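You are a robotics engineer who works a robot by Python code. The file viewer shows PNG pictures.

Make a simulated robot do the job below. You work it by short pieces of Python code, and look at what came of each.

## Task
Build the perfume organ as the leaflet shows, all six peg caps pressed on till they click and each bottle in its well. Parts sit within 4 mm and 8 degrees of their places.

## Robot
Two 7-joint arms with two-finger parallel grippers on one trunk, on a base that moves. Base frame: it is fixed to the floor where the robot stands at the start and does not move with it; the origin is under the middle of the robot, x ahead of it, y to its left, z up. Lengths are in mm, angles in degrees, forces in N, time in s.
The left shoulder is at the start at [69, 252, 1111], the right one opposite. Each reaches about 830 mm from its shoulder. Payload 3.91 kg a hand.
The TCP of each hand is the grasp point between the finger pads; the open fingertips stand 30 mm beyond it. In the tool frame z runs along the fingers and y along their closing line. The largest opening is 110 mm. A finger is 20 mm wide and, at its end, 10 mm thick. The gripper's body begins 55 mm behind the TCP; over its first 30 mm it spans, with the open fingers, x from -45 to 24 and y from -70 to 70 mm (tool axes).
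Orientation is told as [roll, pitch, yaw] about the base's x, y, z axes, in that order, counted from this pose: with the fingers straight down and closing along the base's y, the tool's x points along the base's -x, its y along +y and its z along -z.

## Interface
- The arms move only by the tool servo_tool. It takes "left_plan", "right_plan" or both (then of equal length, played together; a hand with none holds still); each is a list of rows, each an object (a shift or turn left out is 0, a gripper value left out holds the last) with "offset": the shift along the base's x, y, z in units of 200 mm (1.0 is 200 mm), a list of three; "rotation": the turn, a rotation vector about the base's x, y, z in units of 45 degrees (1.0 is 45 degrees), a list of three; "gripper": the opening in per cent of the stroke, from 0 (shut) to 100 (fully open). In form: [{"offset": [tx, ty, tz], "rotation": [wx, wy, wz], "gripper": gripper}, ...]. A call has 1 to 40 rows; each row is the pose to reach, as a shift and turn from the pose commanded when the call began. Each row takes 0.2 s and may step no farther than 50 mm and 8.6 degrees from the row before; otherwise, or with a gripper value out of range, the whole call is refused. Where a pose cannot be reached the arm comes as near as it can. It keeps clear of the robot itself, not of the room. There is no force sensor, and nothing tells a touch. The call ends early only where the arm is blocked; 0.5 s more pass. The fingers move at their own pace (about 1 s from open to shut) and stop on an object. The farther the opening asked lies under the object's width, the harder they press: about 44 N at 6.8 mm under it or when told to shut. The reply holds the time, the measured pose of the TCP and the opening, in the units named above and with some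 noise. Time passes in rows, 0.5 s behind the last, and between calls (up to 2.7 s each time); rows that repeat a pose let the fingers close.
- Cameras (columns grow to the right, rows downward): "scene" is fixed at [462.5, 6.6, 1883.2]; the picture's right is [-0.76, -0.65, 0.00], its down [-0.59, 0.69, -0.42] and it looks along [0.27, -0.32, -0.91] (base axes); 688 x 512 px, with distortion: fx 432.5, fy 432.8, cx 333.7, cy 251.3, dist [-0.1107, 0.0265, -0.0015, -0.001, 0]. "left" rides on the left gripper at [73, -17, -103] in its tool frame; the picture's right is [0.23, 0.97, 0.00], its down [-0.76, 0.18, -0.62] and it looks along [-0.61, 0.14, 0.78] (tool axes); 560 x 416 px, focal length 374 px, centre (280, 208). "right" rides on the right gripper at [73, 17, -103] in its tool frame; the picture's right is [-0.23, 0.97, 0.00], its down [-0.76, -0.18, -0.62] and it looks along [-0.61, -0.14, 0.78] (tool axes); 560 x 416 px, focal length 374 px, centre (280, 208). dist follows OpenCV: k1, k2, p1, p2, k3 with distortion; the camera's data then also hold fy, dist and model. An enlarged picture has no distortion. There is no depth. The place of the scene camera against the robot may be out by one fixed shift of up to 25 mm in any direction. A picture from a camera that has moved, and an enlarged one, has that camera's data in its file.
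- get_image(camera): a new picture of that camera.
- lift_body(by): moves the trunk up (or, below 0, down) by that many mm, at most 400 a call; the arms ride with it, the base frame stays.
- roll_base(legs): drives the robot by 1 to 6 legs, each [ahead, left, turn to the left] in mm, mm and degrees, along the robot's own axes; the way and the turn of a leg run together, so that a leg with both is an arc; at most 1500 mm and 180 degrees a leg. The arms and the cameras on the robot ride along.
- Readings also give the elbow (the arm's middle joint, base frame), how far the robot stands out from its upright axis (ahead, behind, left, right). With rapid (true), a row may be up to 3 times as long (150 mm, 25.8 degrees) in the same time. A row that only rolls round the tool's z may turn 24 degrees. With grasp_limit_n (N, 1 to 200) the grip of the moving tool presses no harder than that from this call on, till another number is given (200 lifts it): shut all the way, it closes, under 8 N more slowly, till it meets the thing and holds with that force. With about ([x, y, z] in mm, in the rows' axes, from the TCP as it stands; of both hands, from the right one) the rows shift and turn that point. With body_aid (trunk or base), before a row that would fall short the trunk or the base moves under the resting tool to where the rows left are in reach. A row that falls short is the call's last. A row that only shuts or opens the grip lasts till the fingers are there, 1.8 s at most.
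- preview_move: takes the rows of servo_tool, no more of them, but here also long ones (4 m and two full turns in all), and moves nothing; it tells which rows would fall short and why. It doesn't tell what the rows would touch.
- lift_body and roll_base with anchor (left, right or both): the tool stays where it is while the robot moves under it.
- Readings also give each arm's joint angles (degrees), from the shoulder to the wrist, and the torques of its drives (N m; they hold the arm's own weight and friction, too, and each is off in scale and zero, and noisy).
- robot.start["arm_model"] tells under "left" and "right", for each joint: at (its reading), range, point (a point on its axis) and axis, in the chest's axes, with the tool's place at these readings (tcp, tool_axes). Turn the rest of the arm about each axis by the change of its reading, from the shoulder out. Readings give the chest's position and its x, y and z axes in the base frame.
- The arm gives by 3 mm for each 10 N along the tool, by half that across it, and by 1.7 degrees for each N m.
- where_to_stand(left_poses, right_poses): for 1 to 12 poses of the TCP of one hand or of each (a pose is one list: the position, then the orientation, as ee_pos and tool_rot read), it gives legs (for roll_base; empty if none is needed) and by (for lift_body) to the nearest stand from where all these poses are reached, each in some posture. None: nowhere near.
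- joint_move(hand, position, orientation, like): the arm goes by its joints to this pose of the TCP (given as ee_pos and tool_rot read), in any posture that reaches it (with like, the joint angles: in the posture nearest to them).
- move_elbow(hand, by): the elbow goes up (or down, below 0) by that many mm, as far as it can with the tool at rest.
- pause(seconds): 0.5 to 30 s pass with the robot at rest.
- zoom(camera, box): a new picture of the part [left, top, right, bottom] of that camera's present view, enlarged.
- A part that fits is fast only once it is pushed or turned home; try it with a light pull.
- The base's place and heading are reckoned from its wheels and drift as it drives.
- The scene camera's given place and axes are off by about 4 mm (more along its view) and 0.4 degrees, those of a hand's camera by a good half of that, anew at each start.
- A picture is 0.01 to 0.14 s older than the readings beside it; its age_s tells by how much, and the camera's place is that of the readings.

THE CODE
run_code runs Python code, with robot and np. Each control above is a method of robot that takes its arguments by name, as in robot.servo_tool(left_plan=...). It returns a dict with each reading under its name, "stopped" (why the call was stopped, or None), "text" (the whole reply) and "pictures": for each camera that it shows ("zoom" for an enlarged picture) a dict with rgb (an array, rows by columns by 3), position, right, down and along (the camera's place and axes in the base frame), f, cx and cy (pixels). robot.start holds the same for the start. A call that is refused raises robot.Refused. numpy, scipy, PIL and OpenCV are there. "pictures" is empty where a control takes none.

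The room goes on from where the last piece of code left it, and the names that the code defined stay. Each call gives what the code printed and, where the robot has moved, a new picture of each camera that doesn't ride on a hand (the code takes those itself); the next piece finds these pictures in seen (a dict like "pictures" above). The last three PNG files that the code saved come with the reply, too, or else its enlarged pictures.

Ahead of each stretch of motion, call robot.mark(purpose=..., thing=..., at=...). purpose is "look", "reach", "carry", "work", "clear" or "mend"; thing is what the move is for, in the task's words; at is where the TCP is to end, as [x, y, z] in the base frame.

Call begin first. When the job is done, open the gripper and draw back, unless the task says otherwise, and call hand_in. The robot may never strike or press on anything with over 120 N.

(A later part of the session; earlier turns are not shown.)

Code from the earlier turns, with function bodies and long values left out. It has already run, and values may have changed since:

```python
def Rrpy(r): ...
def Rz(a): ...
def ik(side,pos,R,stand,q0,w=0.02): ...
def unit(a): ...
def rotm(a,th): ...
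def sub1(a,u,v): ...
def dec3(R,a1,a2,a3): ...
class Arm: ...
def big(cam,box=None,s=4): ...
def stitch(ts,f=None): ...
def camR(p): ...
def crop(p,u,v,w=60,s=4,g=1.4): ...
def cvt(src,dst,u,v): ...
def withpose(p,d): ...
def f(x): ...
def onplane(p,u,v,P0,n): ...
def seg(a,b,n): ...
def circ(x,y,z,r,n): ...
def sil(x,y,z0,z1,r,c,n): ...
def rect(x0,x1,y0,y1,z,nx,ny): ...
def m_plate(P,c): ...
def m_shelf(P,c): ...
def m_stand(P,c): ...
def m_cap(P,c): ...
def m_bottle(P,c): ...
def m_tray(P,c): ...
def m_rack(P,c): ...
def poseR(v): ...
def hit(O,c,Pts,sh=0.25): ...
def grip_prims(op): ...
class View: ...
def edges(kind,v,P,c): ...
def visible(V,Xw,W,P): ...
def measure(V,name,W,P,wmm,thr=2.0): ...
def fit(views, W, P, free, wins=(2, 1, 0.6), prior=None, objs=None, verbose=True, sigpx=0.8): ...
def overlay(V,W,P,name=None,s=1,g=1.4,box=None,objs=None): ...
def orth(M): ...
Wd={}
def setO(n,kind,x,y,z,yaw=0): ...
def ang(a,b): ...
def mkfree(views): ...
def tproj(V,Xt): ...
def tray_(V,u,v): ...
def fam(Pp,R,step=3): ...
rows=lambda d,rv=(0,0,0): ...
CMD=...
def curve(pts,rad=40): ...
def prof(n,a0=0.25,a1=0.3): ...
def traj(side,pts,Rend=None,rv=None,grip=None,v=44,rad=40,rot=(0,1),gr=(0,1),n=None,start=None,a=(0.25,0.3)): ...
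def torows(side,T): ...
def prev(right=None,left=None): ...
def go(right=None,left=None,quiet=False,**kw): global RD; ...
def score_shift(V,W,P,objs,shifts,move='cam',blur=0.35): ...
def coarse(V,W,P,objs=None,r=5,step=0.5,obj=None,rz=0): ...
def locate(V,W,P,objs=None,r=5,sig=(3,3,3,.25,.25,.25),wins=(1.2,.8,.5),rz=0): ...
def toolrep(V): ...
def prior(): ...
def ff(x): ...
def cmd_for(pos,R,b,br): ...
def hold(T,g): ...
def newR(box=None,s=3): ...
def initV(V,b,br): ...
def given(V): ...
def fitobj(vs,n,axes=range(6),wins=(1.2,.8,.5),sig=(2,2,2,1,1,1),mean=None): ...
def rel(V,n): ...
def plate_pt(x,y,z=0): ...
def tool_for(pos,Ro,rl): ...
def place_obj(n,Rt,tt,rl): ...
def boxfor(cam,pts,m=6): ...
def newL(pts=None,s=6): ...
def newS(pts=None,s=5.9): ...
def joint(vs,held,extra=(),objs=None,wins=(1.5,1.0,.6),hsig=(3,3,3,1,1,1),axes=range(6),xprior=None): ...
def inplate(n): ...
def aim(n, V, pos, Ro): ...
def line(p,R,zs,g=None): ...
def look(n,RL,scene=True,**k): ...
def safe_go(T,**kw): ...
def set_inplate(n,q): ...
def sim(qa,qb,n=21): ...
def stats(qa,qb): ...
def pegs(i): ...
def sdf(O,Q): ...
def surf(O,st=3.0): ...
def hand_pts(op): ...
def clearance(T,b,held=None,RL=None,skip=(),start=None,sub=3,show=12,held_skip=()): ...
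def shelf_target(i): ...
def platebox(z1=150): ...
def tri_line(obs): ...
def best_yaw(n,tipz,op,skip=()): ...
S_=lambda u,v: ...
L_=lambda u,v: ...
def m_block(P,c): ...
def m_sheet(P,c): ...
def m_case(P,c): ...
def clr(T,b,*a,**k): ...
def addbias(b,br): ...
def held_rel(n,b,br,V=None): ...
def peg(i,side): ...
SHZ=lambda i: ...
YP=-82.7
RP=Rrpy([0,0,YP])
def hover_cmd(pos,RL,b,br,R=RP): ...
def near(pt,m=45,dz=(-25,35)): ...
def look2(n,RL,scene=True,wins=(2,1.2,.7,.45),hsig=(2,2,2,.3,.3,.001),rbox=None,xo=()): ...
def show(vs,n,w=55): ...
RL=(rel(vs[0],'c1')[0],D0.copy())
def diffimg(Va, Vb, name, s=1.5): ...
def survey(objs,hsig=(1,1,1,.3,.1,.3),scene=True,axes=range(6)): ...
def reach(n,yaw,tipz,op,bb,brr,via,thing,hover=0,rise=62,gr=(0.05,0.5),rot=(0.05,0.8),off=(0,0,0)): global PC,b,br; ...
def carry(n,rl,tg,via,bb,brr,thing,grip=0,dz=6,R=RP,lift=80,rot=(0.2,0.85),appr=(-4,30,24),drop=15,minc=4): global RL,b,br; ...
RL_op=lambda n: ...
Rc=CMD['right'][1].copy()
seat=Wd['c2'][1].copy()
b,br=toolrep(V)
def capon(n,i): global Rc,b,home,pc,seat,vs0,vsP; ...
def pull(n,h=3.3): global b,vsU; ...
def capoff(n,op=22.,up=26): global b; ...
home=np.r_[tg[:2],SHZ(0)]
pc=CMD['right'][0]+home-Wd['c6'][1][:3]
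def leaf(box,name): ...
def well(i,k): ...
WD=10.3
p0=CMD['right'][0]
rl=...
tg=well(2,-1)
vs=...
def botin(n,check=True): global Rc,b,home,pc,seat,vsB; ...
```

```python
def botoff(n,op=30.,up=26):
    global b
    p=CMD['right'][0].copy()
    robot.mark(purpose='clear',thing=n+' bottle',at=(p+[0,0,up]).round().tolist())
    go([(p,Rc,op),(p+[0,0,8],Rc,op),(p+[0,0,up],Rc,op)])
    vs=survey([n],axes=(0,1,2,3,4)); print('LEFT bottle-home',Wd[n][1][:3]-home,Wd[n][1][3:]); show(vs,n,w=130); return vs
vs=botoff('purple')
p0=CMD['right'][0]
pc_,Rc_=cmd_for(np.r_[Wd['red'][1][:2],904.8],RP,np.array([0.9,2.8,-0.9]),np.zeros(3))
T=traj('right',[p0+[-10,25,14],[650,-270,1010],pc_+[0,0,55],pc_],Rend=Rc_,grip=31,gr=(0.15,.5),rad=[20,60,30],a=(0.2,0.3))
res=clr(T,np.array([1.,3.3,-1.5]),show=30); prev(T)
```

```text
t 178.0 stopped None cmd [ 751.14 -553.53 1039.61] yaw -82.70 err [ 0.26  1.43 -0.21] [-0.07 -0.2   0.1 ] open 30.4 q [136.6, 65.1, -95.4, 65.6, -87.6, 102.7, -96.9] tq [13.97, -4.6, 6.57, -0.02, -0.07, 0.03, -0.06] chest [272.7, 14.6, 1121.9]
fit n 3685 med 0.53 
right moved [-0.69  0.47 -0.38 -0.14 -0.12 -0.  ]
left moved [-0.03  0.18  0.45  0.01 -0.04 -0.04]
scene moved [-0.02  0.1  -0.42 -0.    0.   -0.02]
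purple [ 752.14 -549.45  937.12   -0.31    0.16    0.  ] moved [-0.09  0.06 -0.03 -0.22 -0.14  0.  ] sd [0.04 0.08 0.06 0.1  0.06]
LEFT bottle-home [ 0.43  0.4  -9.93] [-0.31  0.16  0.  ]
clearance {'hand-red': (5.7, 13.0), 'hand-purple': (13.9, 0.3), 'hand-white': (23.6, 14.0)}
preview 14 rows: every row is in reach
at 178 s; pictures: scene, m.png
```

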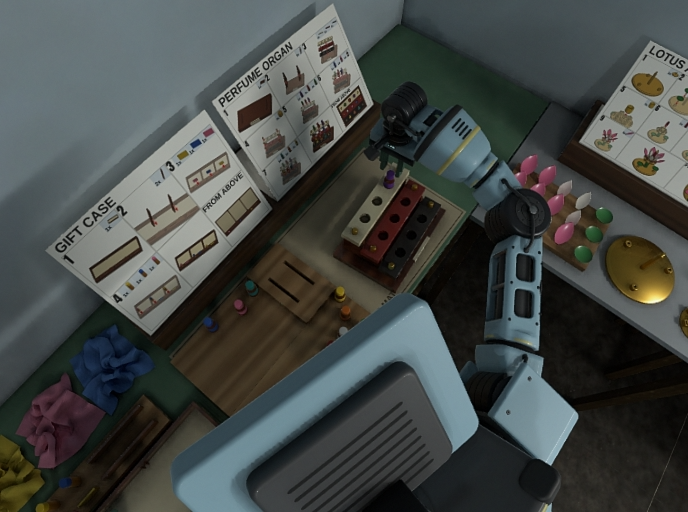

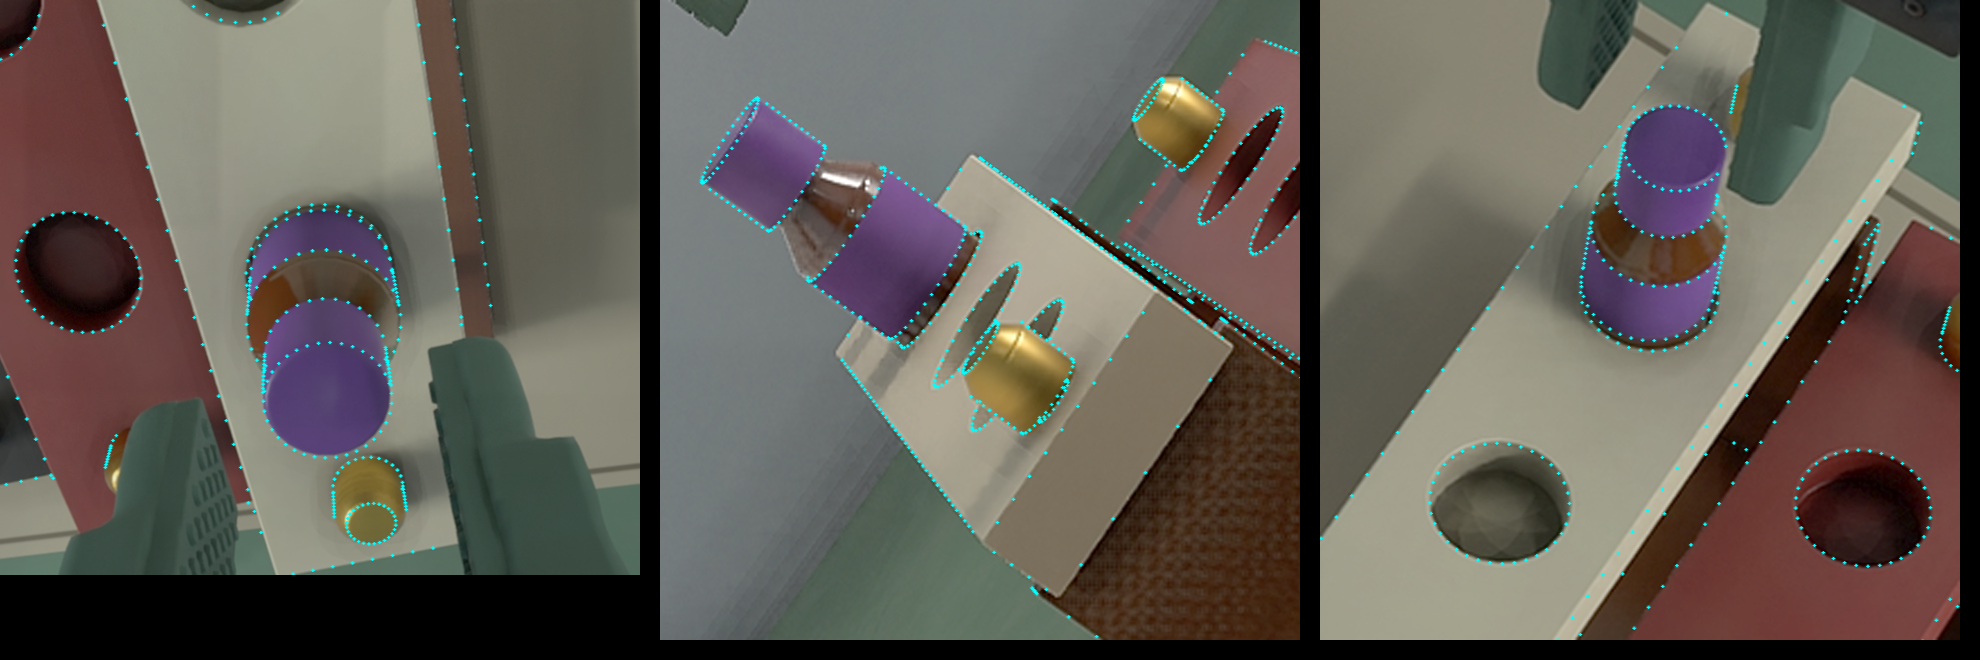

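```python
WD=10.0
V,rl=reach('red',YP,874.8,31,[0.7,3.0,-1.0],[0,0,0],[p0+[-10,30,10],[660,-290,1020]],'red bottle',rise=55,gr=(0.15,0.6))
```

```text
clearance {'hand-red': (5.9, 13.0), 'hand-purple': (13.7, 0.3)}
preview 14 rows: every row is in reach
t 181.2 stopped None cmd [ 607.63 -163.28  905.8 ] yaw -82.70 err [-0.23 -1.42  1.8 ] [-0.12  0.19 -0.  ] open 31.3 q [127.2, 47.3, -102.3, 130.0, -89.6, 81.8, -15.1] tq [13.01, 0.15, 6.26, -0.24, -0.08, -0.09, -0.08] chest [273.0, 14.3, 1121.0]
given-cmd [-0.9  -0.96 -0.17] [-0.09  0.09  0.05]
fit n 299 med 0.5 {'0:tray': 3, '0:rack': 10, '0:orange': 18, '0:green': 7, '0:white': 109, '0:red': 152}
coarse (array([-0.14, -1.36,  0.63]), 8.49, 3.31) d [ 0.16 -1.39  0.01 -0.05  0.1   0.02] sd [0.1  0.11 0.12 0.04 0.03 0.03]
tool in map [ 608.33 -161.76  904.88] [ -0.11  -0.04 -82.68] bias [ 0.7   1.52 -0.92] [-0.05  0.1   0.02]
rel [ 1.52  0.34 76.28]
at 181 s; pictures: scene, r.png
```

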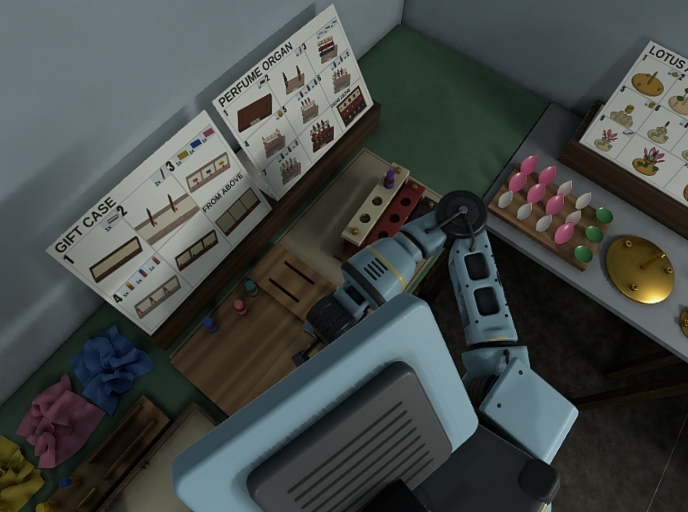

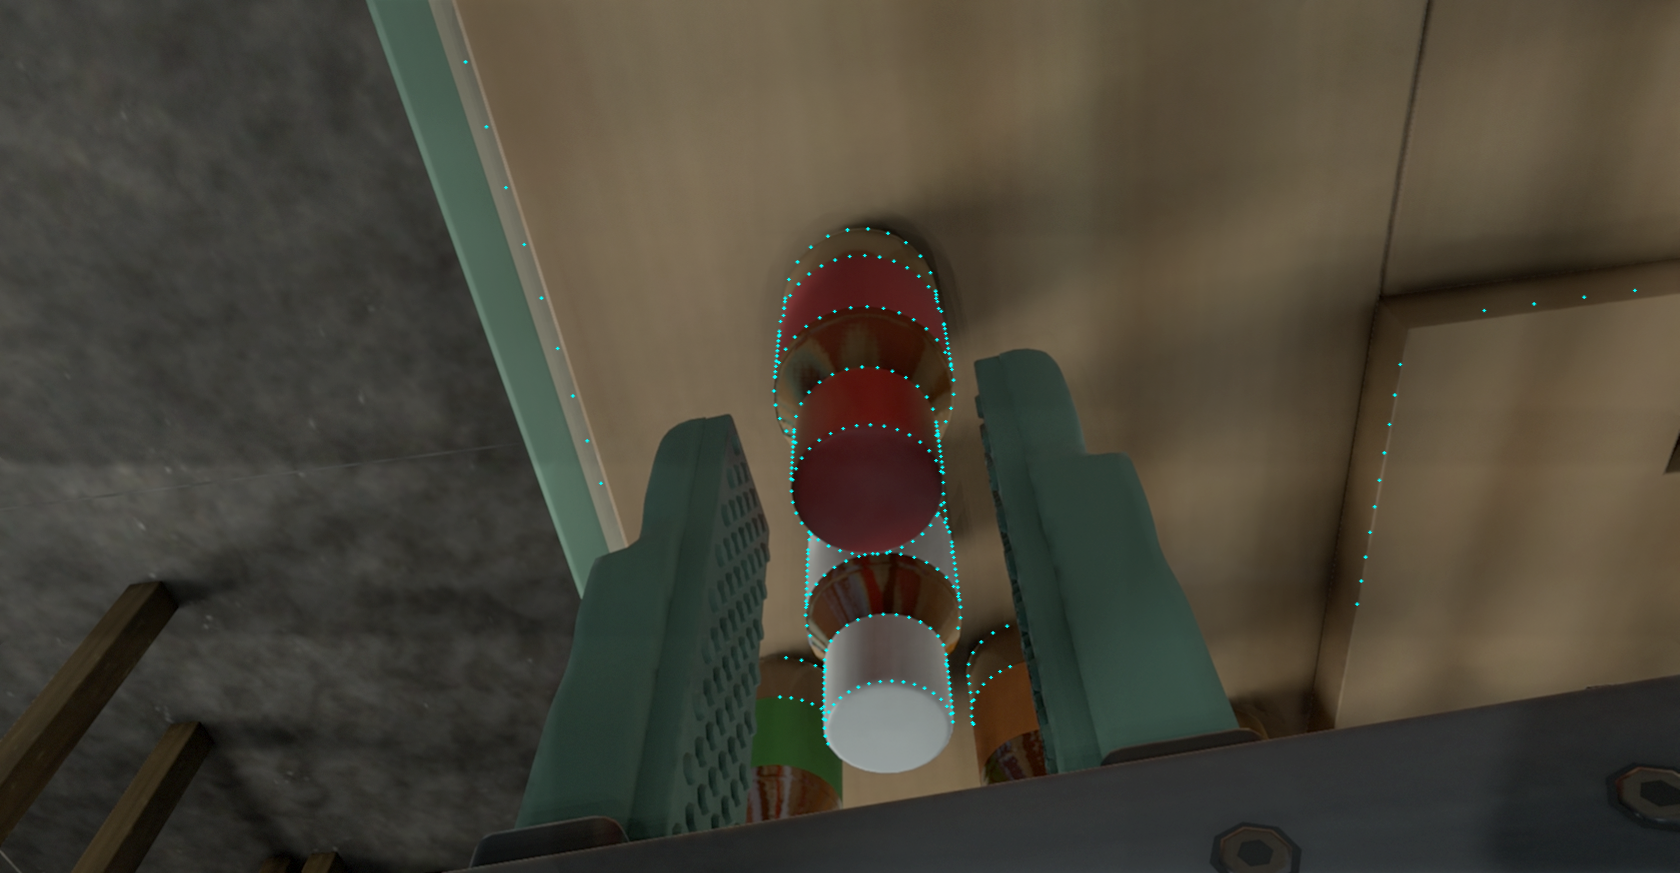

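```python
tg=well(2,0); print(tg)
vs=carry('red',rl,tg,[[680,-310,1065]],[0.9,4.4,-2.0],[-0.1,0,0.05],'red bottle',grip=15,dz=6,lift=115,appr=(-4,28,32),drop=16)
show(vs,'red',w=75)
```

```text
[ 744.41 -492.58  947.05]
clearance {'held-tray': (3.2, 0.3), 'held-shC': (6.0, 14.0), 'held-white': (18.5, 0.3)}
preview 14 rows: every row is in reach
t 181.9 stopped None cmd [ 607.63 -163.28  905.8 ] yaw -82.70 err [-0.23 -1.52  1.7 ] [-0.12  0.19 -0.  ] open 18.6 q [127.2, 47.3, -102.3, 130.0, -89.7, 81.8, -15.1] tq [13.33, -0.52, 6.48, -0.06, -0.02, 0.0, -0.01] chest [272.9, 14.2, 1121.0]
t 185.1 stopped None cmd [ 743.56 -498.51 1031.03] yaw -82.75 err [-0.36 -0.69 -0.53] [-0.24  0.28  0.05] open 18.0 q [136.4, 66.8, -95.9, 78.2, -85.4, 101.6, -85.6] tq [13.56, -4.51, 7.23, -0.56, -0.07, -0.07, -0.02] chest [273.5, 17.4, 1122.5]
given-cmd [-1.06  0.14 -0.8 ] [-0.1  0.2  0. ]
(array([-0.59, -0.85,  0.42]), 9.54, 3.54)
fit n 3485 med 0.51 
right moved [ 0.37  0.72 -0.5  -0.2   0.07  0.02]
left moved [-0.02 -0.29  0.49  0.03 -0.03 -0.04]
scene moved [-0.08  0.13 -0.32 -0.    0.   -0.01]
red [ 744.1  -492.84  953.73   -0.06   -0.02    0.  ] moved [ 0.28  0.59  0.26 -0.06 -0.02  0.  ] sd [0.04 0.06 0.06 0.09 0.09]
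tool in map [ 744.14 -494.61 1029.23] [ -0.1   -0.19 -82.68] bias [ 0.58  3.89 -1.8 ] [-0.3   0.07  0.07]
rel [ 2.02  0.32 75.49] obj-target [-0.31 -0.26  6.68]
at 185 s; pictures: scene, m.png
```

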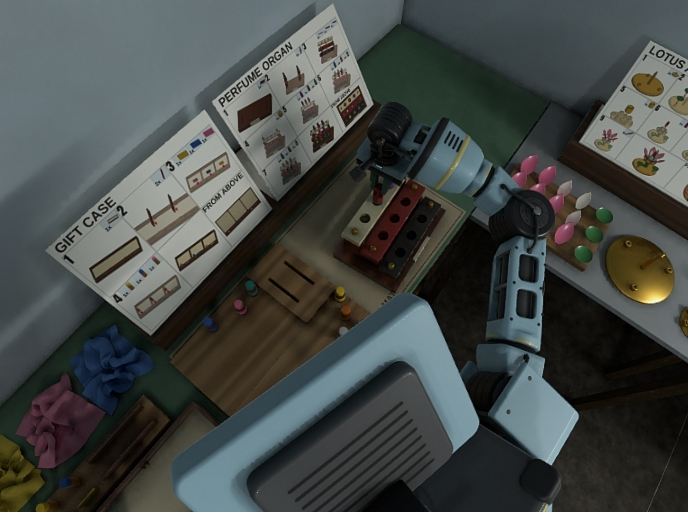

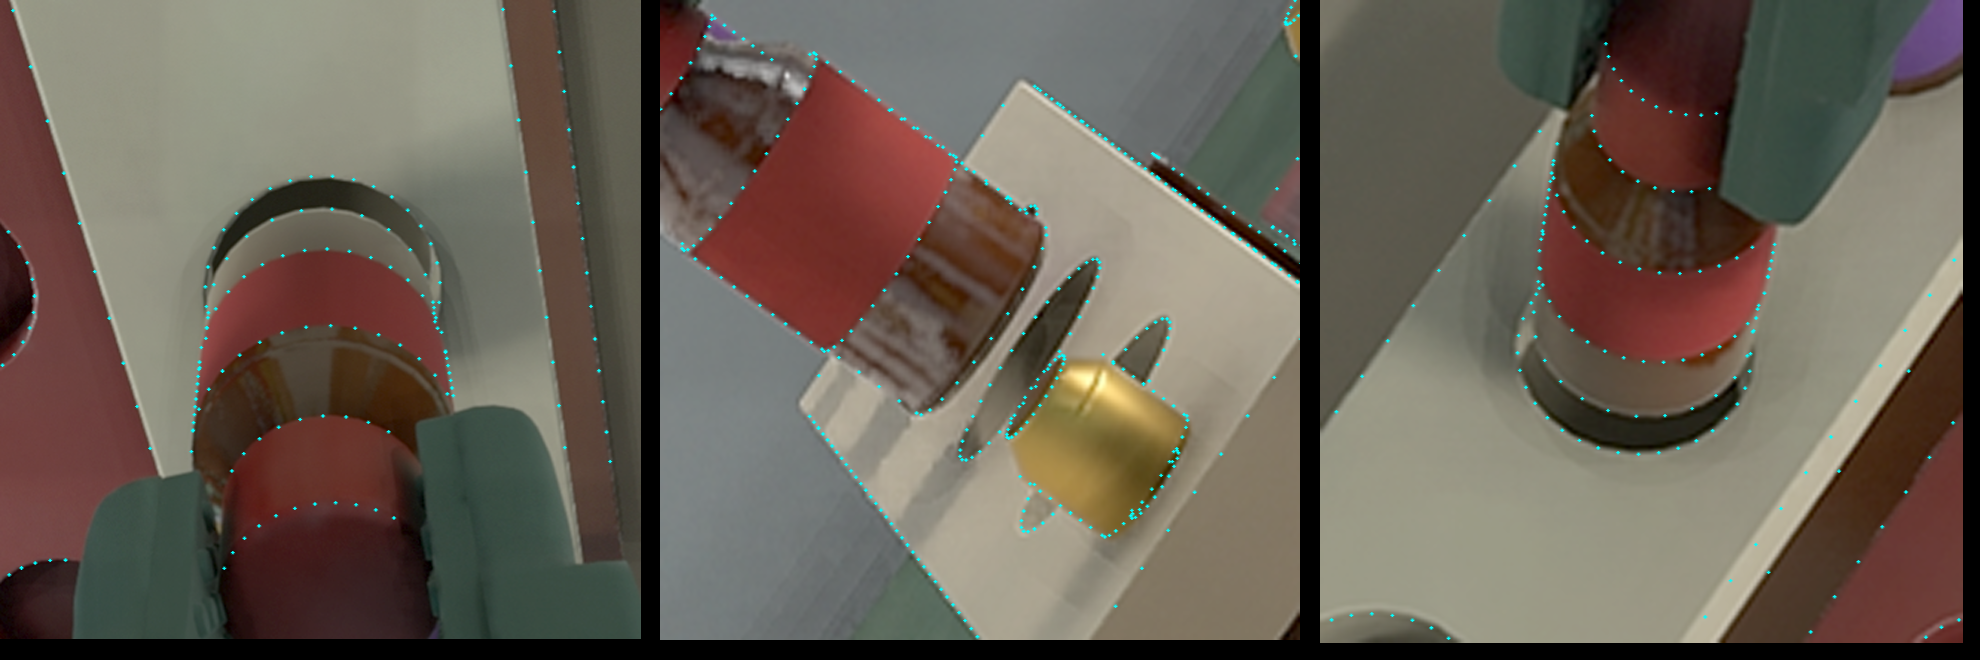

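```python
Wd['red'][1][:2]=tg[:2]+0.5*(Wd['red'][1][:2]-tg[:2])
ok=botin('red',check=False)
```

```text
preview 7 rows: every row is in reach
t 186.5 stopped None cmd [ 743.71 -498.37 1013.55] yaw -82.75 err [ 1.69 -0.23  0.95] [-0.22  0.19  0.05] open 18.0 q [134.5, 67.2, -96.1, 79.1, -85.7, 99.5, -85.3] tq [12.58, -2.91, 7.1, 0.05, -0.04, -0.12, 0.01] chest [273.5, 17.5, 1122.5]
given-cmd [-0.61  0.66  1.24] [-0.23  0.11  0.12]
(array([1.04, 0.32, 0.91]), 9.68, 3.89)
fit n 3400 med 0.53 
right moved [-0.03  0.08 -0.16 -0.02 -0.01 -0.01]
left moved [-0.02 -0.26  0.41  0.03 -0.04 -0.03]
scene moved [-0.1   0.16 -0.39 -0.01  0.01  0.  ]
red [ 745.25 -492.47  937.26   -0.31   -0.01   -0.  ] moved [-0.04 -0.08  0.1  -0.1  -0.09  0.  ] sd [0.06 0.08 0.06 0.11 0.11]
DOWN bottle-home [ 0.84  0.11 -9.79] [-0.31 -0.01 -0.  ] rel [ 1.94  0.28 75.27]
at 187 s; pictures: scene, m.png
```

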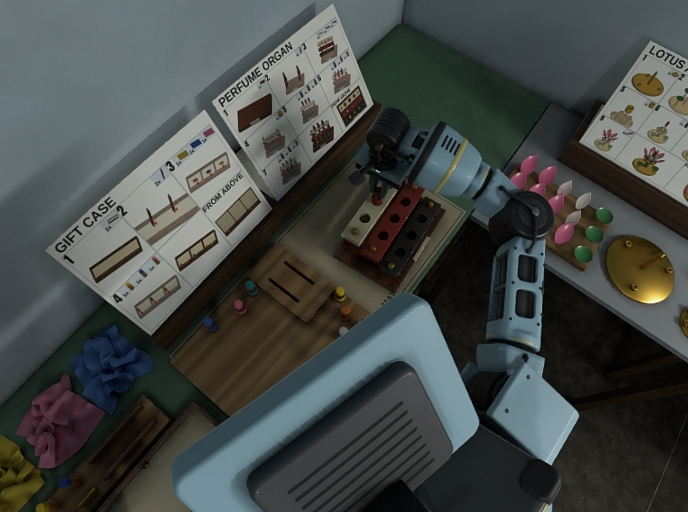

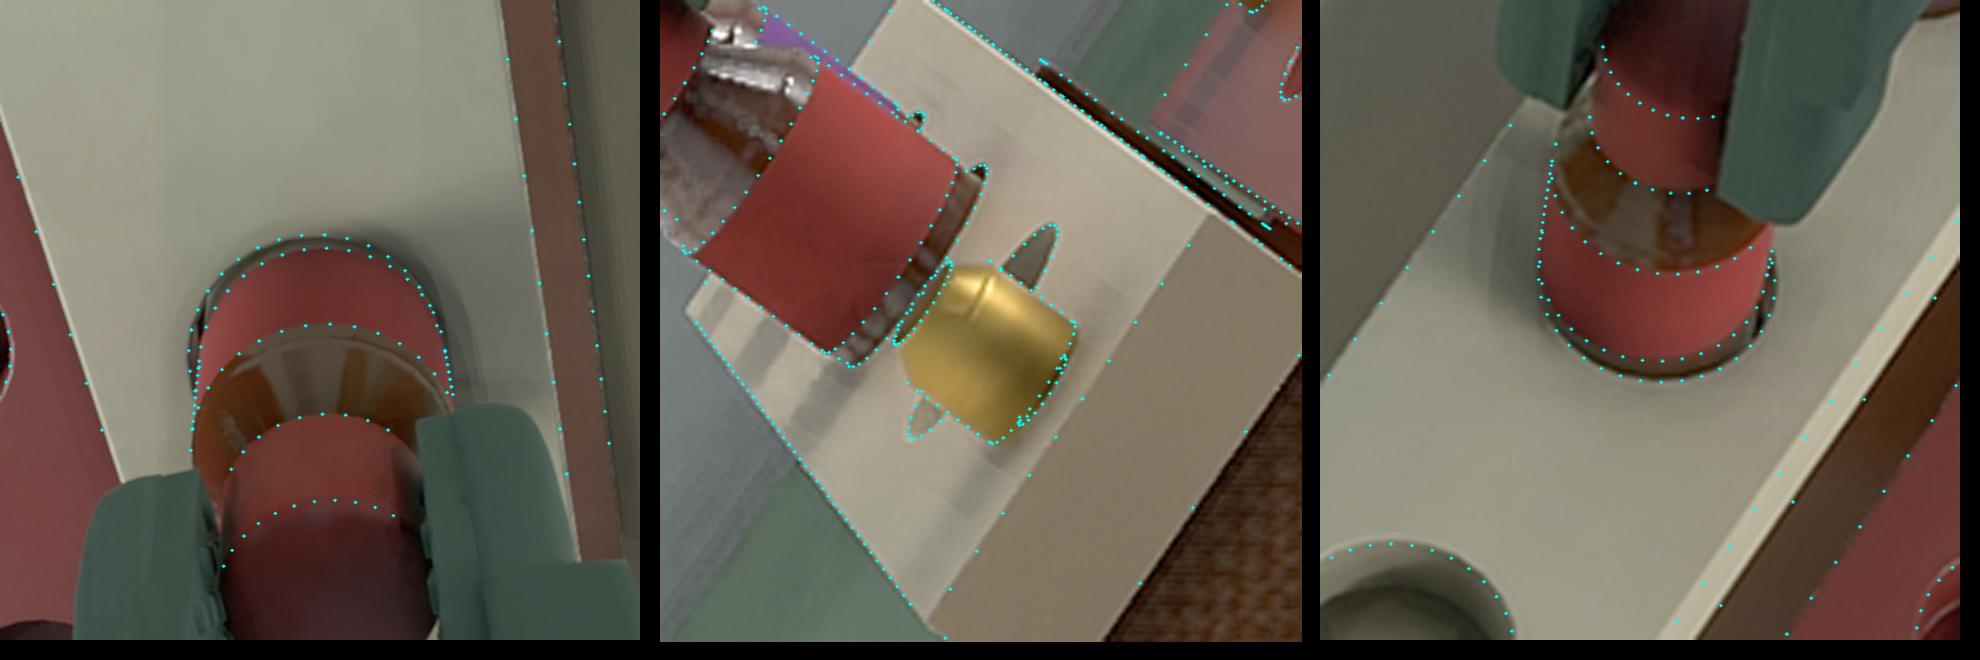

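```python
vs=botoff('red')
p0=CMD['right'][0]
pc_,Rc_=cmd_for(np.r_[Wd['green'][1][:2],904.8],RP,np.array([0.7,2.3,-0.9]),np.zeros(3))
T=traj('right',[p0+[-10,30,10],[640,-320,1010],pc_+[0,0,55],pc_],Rend=Rc_,grip=31,gr=(0.15,.5),rad=[20,60,30],a=(0.2,0.3))
res=clr(T,np.array([1.,3.3,-1.5]),show=30); prev(T)
print([j['range'] for j in robot.start['arm_model']['right']['joints']] if 'joints' in robot.start['arm_model']['right'] else robot.start['arm_model']['right'])
```

```text
t 187.7 stopped None cmd [ 743.71 -498.37 1039.55] yaw -82.75 err [-0.01 -0.53  0.55] [-0.21  0.09  0.05] open 30.2 q [136.5, 66.4, -94.8, 77.7, -85.6, 102.8, -85.7] tq [13.4, -4.33, 7.02, -0.43, -0.06, 0.05, -0.05] chest [273.4, 17.7, 1122.5]
fit n 3732 med 0.55 
right moved [-0.29  0.48 -0.26 -0.09 -0.13 -0.06]
left moved [-0.1  -0.12  0.35  0.02 -0.05 -0.04]
scene moved [-0.11  0.07 -0.44 -0.   -0.   -0.01]
red [ 745.28 -492.47  937.3    -0.58   -0.09   -0.  ] moved [ 0.03  0.    0.04 -0.27 -0.07  0.  ] sd [0.04 0.07 0.06 0.09 0.05]
LEFT bottle-home [ 0.86  0.11 -9.75] [-0.58 -0.09 -0.  ]
clearance {'hand-green': (5.4, 10.0), 'hand-red': (13.1, 0.3), 'hand-orange': (16.9, 11.0), 'hand-white': (22.9, 11.0)}
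preview 11 rows: every row is in reach
{'at': [21.21, 116.75, 33.62, 128.99, -54.31, 90.69, -130.89], 'range': [[-66.0, 170.0], [-23.0, 147.0], [-147.0, 147.0], [2.0, 144.0], [-164.0, 164.0], [-115.0, 115.0], [-172.0, 172.0]], 'point': [[20.0, -182.0, 0.0], [20.0, -252.0, 0.0], [3.7, -341.2, 41.9], [-16.3, -541.7, 162.5], [46.9, -483.6, 219.0], [165.3, -325.7, 287.6], [192.0, -325.7, 239.5]], 'axis': [[0.0, -1.0, 0.0], [-0.9323, 0.0, -0.3618], [-0.1628, -0.893, 0.4196], [-0.7852, 0.3748, 0.4929], [0.5668, 0.7555, 0.3285], [-0.6605, 0.6551, -0.3668], [0.4855, -0.0001, -0.8743]], 'slides': [False, False, False, False, False, False, False], 'tcp': [257.6, -325.8, 121.5], 'tool_axes': [[-0.8743, 0.0007, -0.4855], [0.0006, 1.0, 0.0003], [0.4855, -0.0001, -0.8743]]}
at 188 s; pictures: scene, m.png
```

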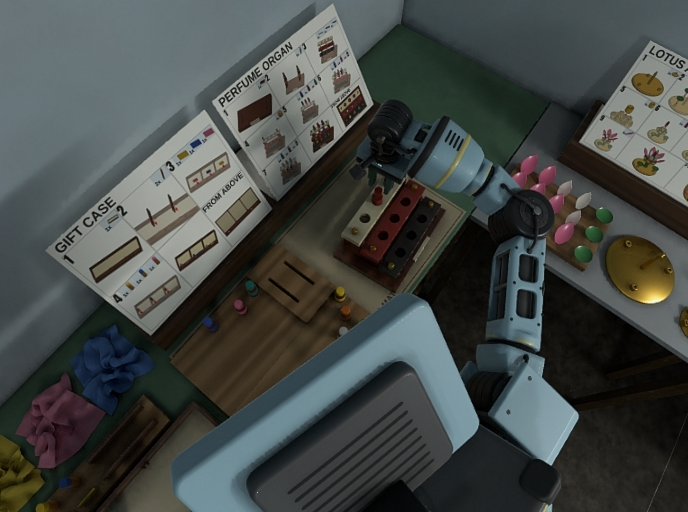

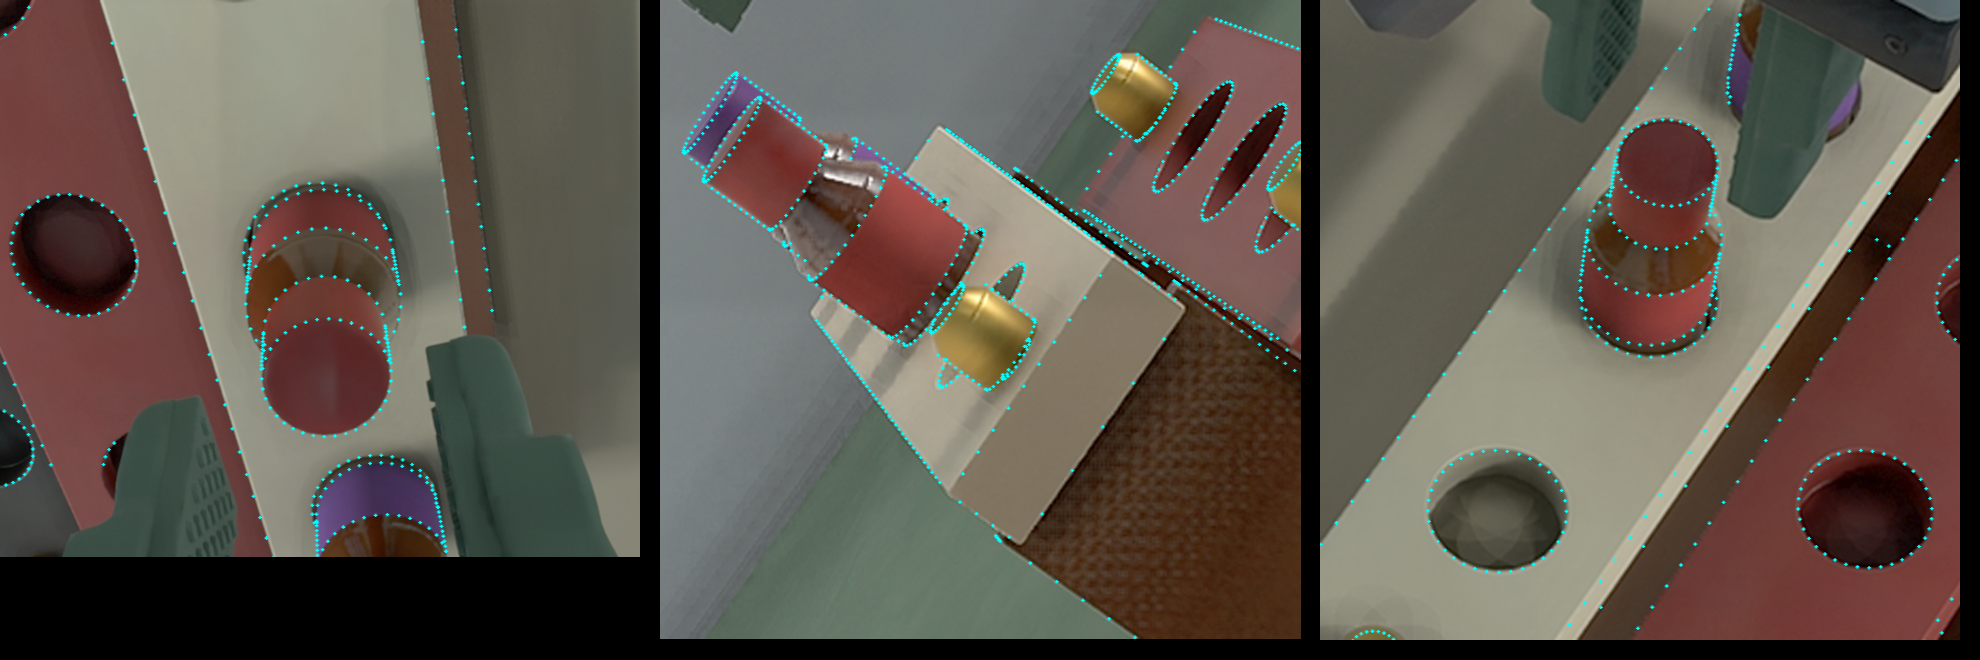

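```python
V,rl=reach('green',YP,874.8,31,[0.7,2.3,-1.0],[0,0,0],[p0+[-10,30,10],[640,-320,1010]],'green bottle',rise=55,gr=(0.15,0.6))
```

```text
clearance {'hand-green': (5.9, 10.0), 'hand-red': (13.2, 0.3), 'hand-orange': (17.3, 10.0)}
preview 11 rows: every row is in reach
t 190.4 stopped None cmd [ 582.65 -251.24  905.8 ] yaw -82.70 err [0.45 0.94 1.  ] [-0.14  0.28 -0.  ] open 31.3 q [128.9, 65.8, -104.1, 136.5, -90.7, 83.8, -26.9] tq [10.27, -1.26, 5.95, -0.15, -0.13, -0.09, -0.06] chest [272.1, 14.1, 1119.5]
given-cmd [0.47 0.17 0.04] [-0.01  0.25 -0.11]
fit n 516 med 0.64 {'0:tray': 8, '0:rack': 14, '0:yellow': 128, '0:orange': 152, '0:green': 151, '0:white': 63}
coarse (array([1.04, 0.31, 0.91]), 8.51, 3.17) d [ 1.76  0.62  0.8  -0.05  0.23 -0.05] sd [0.06 0.08 0.07 0.03 0.02 0.01]
tool in map [ 584.62 -248.4   905.68] [ -0.23  -0.02 -82.75] bias [ 1.97  2.84 -0.12] [-0.05  0.23 -0.05]
rel [-0.35 -1.02 77.08]
at 190 s; pictures: scene, r.png
```

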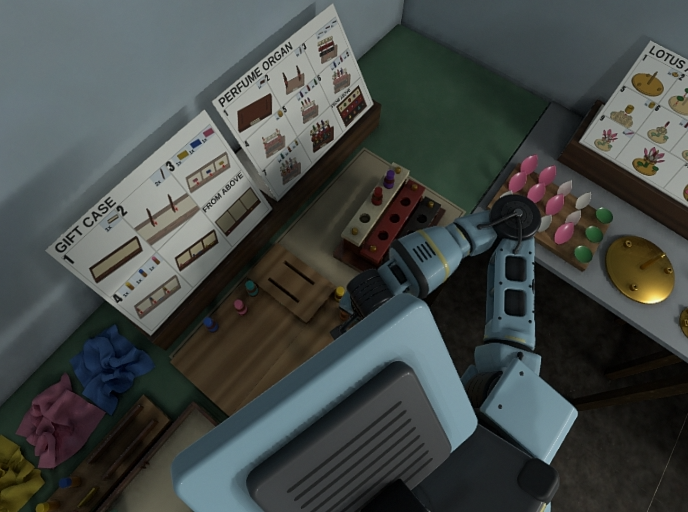

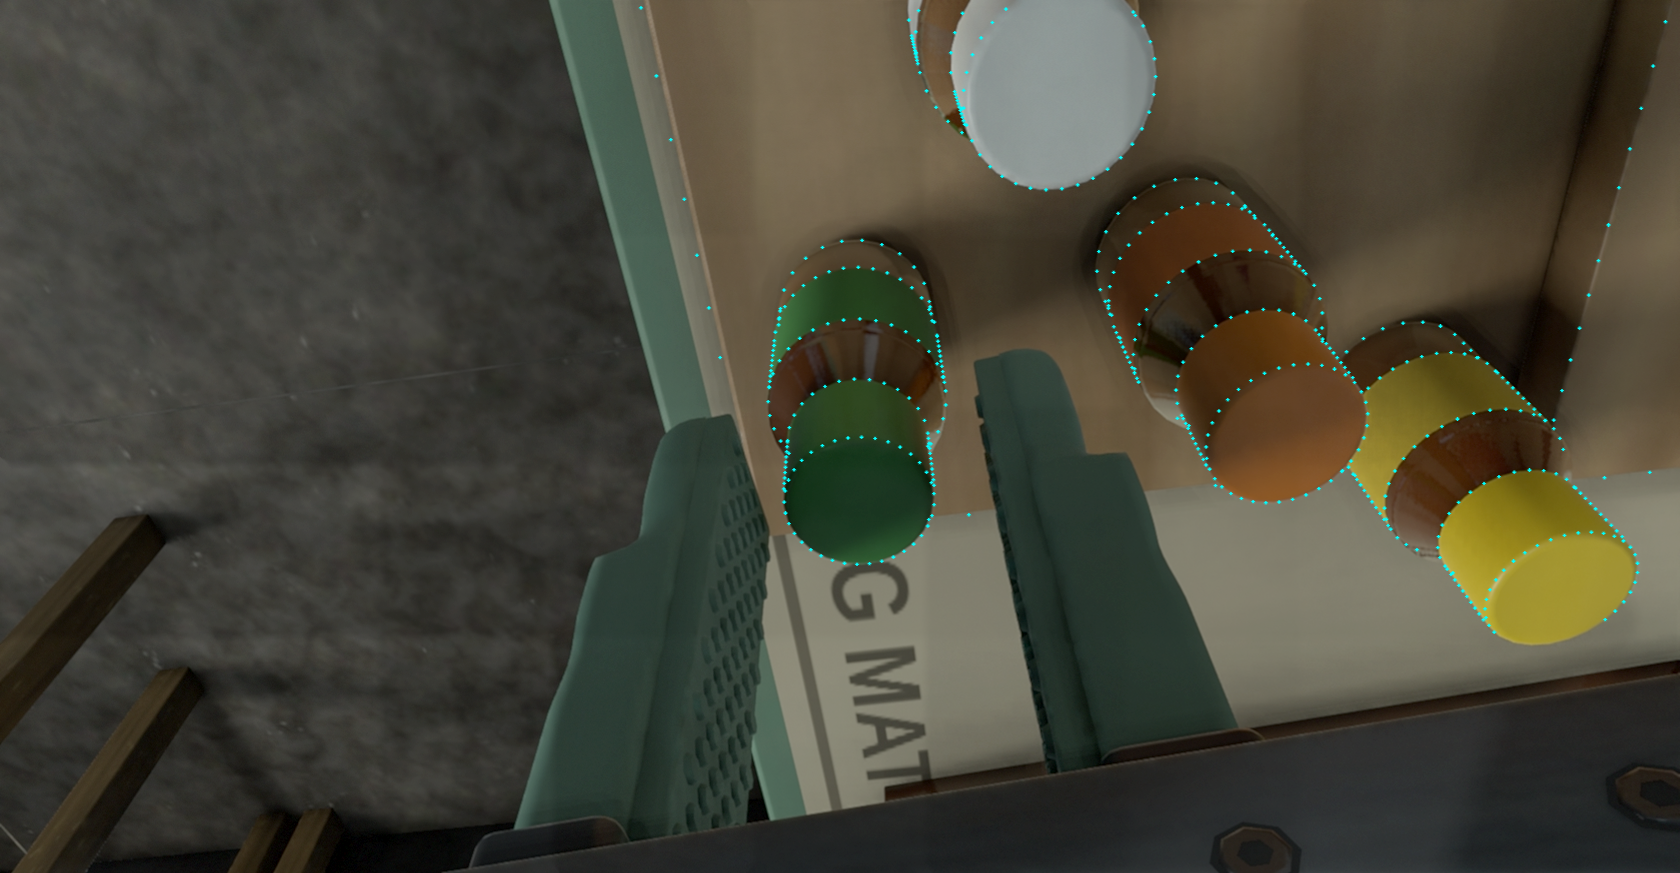

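```python
tg=well(2,1); print(tg)
vs=carry('green',rl,tg,[[660,-340,1065]],[1.4,4.1,-1.6],[-0.2,0,0.05],'green bottle',grip=15,dz=6,lift=115,appr=(-14,18,34),drop=16)
show(vs,'green',w=75)
```

```text
[ 737.12 -435.31  947.05]
clearance {'held-tray': (3.4, 0.3), 'held-shC': (6.0, 11.0), 'held-c1': (18.4, 9.3)}
preview 11 rows: every row is in reach
t 191.1 stopped None cmd [ 582.65 -251.24  905.8 ] yaw -82.70 err [0.45 0.84 0.7 ] [ 0.1   0.01 -0.1 ] open 18.5 q [128.8, 66.0, -104.0, 136.7, -90.8, 83.6, -26.9] tq [10.43, -0.76, 6.2, 0.3, -0.09, -0.08, -0.05] chest [272.3, 14.2, 1119.4]
t 193.7 stopped None cmd [ 735.52 -439.08 1031.43] yaw -82.75 err [-0.52  0.28 -0.73] [-0.1   0.01  0.05] open 18.1 q [136.0, 66.0, -94.9, 88.2, -83.2, 101.1, -74.5] tq [13.75, -3.79, 7.81, -0.29, -0.04, -0.08, 0.02] chest [272.5, 15.3, 1121.4]
given-cmd [ 0.63 -0.94 -1.8 ] [-0.06  0.06  0.  ]
(array([ 0., -0.,  0.]), 9.23, 3.88)
fit n 3314 med 0.52 
right moved [-0.09  0.12 -0.68 -0.08 -0.03 -0.02]
left moved [-0.05 -0.39  0.35  0.03 -0.06 -0.03]
scene moved [-0.15  0.27 -0.21 -0.01  0.01  0.03]
green [ 735.85 -435.43  953.42   -0.35    1.21    0.  ] moved [-1.27 -0.12  0.37 -0.35  1.21  0.  ] sd [0.04 0.06 0.06 0.09 0.08]
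tool in map [ 736.86 -435.   1029.25] [  0.02  -0.08 -82.72] bias [ 1.34  4.07 -2.17] [-0.28 -0.03  0.03]
rel [-0.19 -1.07 75.83] obj-target [-1.27 -0.12  6.37]
at 194 s; pictures: scene, m.png
```

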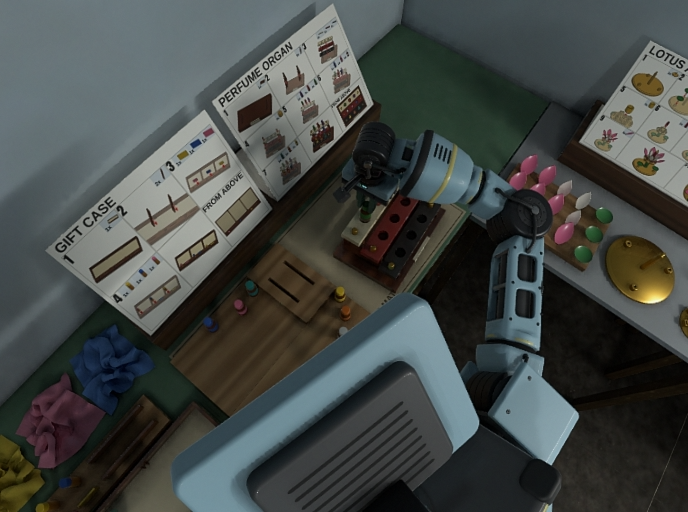

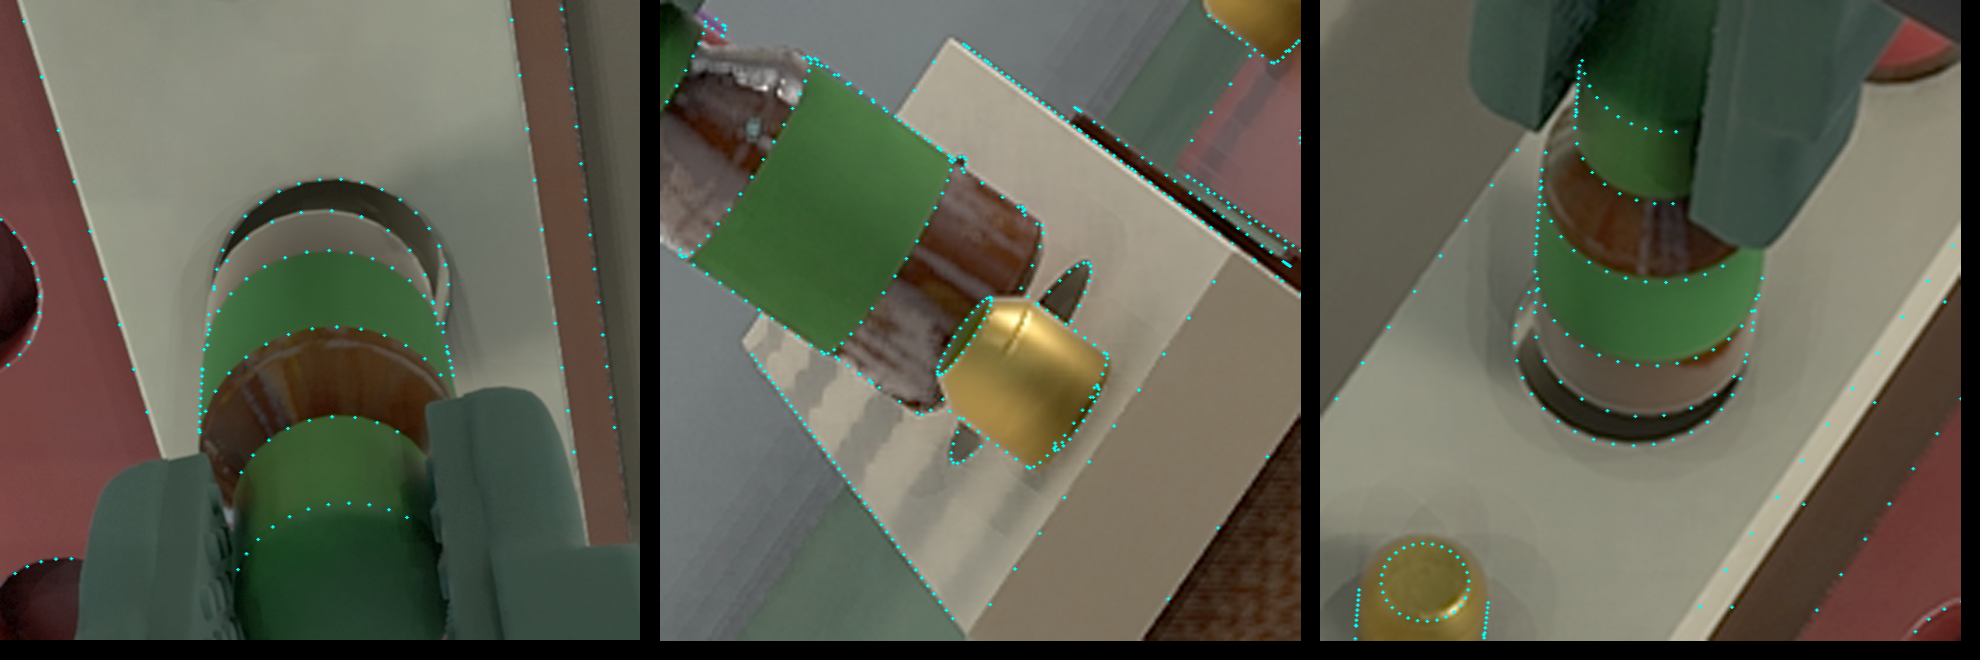

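```python
Wd['green'][1][0]+=0.45
ok=botin('green',check=False)
```

```text
preview 7 rows: every row is in reach
t 195.3 stopped None cmd [ 736.34 -438.95 1014.25] yaw -82.75 err [-0.64 -0.15  0.75] [-0.09 -0.09 -0.05] open 18.1 q [134.3, 66.5, -95.2, 89.1, -83.9, 99.1, -74.3] tq [13.35, -2.65, 7.4, -0.28, -0.03, 0.04, 0.0] chest [272.4, 15.4, 1121.5]
given-cmd [-0.06  0.06  0.03] [-0.11  0.01 -0.03]
(array([-0.5 ,  0.02,  1.12]), 8.94, 4.0)
fit n 3259 med 0.54 
right moved [0.28 0.22 0.29 0.01 0.01 0.05]
left moved [ 0.21 -0.19  0.54  0.02  0.01 -0.04]
scene moved [-0.1   0.22 -0.18 -0.01  0.01  0.02]
green [ 736.6  -435.11  937.58   -0.38    1.07   -0.  ] moved [ 0.43  0.18  0.22 -0.3   1.1   0.  ] sd [0.06 0.08 0.06 0.12 0.11]
DOWN bottle-home [-0.52  0.2  -9.47] [-0.38  1.07 -0.  ] rel [-0.26 -0.97 75.89]
at 195 s; pictures: scene, m.png
```

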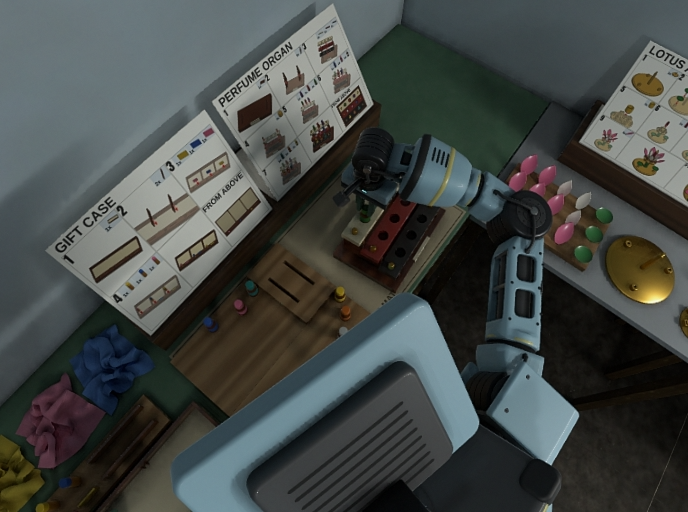

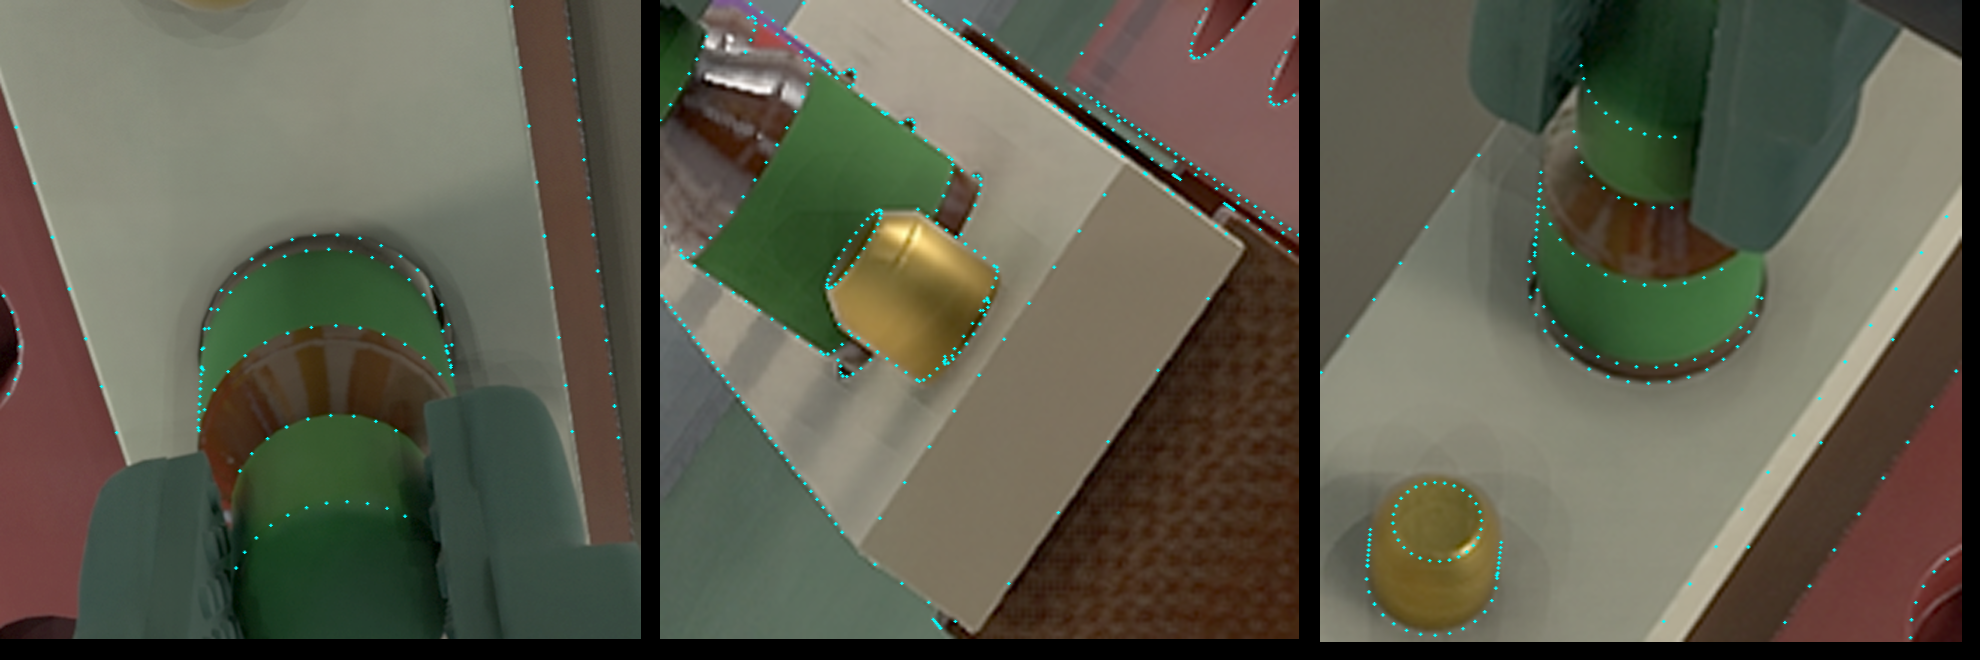

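```python
vs=botoff('green')
p0=CMD['right'][0]
for yaw in (YP,-60,-40):
    pc_,Rc_=cmd_for(np.r_[Wd['blue'][1][:2],904.8],Rrpy([0,0,yaw]),np.array([0,1.5,-0.9]),np.zeros(3))
    T=traj('right',[p0+[0,30,10],[800,-200,1030],pc_+[0,0,55],pc_],Rend=Rc_,grip=31,gr=(0.15,.5),rad=[20,60,30],a=(0.2,0.3))
    res=clr(T,np.array([0,1.5,-1.]),show=40); prev(T)
```

```text
t 196.5 stopped None cmd [ 736.34 -438.95 1040.25] yaw -82.75 err [0.46 1.75 0.15] [-0.09 -0.09  0.05] open 30.1 q [136.1, 65.7, -93.7, 87.9, -83.2, 102.3, -74.4] tq [13.89, -3.84, 7.38, -0.85, 0.01, 0.08, -0.04] chest [272.3, 15.5, 1121.5]
fit n 3612 med 0.54 
right moved [-0.56 -0.4  -0.58  0.02 -0.03  0.02]
left moved [-0.08  0.02  0.39  0.01 -0.03 -0.03]
scene moved [-0.08  0.27 -0.12 -0.01  0.01  0.02]
green [ 736.15 -435.39  937.3    -0.44    0.53   -0.  ] moved [-0.44 -0.28 -0.28 -0.07 -0.54  0.  ] sd [0.05 0.08 0.06 0.11 0.06]
LEFT bottle-home [-0.96 -0.08 -9.75] [-0.44  0.53 -0.  ]
clearance {'hand-blue': (5.9, 14.0), 'hand-green': (14.6, 0.3), 'hand-leaflet': (18.0, 15.0), 'hand-holder': (22.8, 14.3)}
preview 15 rows: every row is in reach
clearance {'hand-blue': (5.9, 14.0), 'hand-leaflet': (10.2, 15.0), 'hand-green': (14.6, 0.3), 'hand-holder': (22.4, 14.0)}
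preview 15 rows: every row is in reach
clearance {'hand-blue': (5.9, 14.0), 'hand-leaflet': (12.3, 15.0), 'hand-green': (14.6, 0.3), 'hand-holder': (26.0, 14.3)}
preview 15 rows: every row is in reach
at 196 s; pictures: scene, m.png
```

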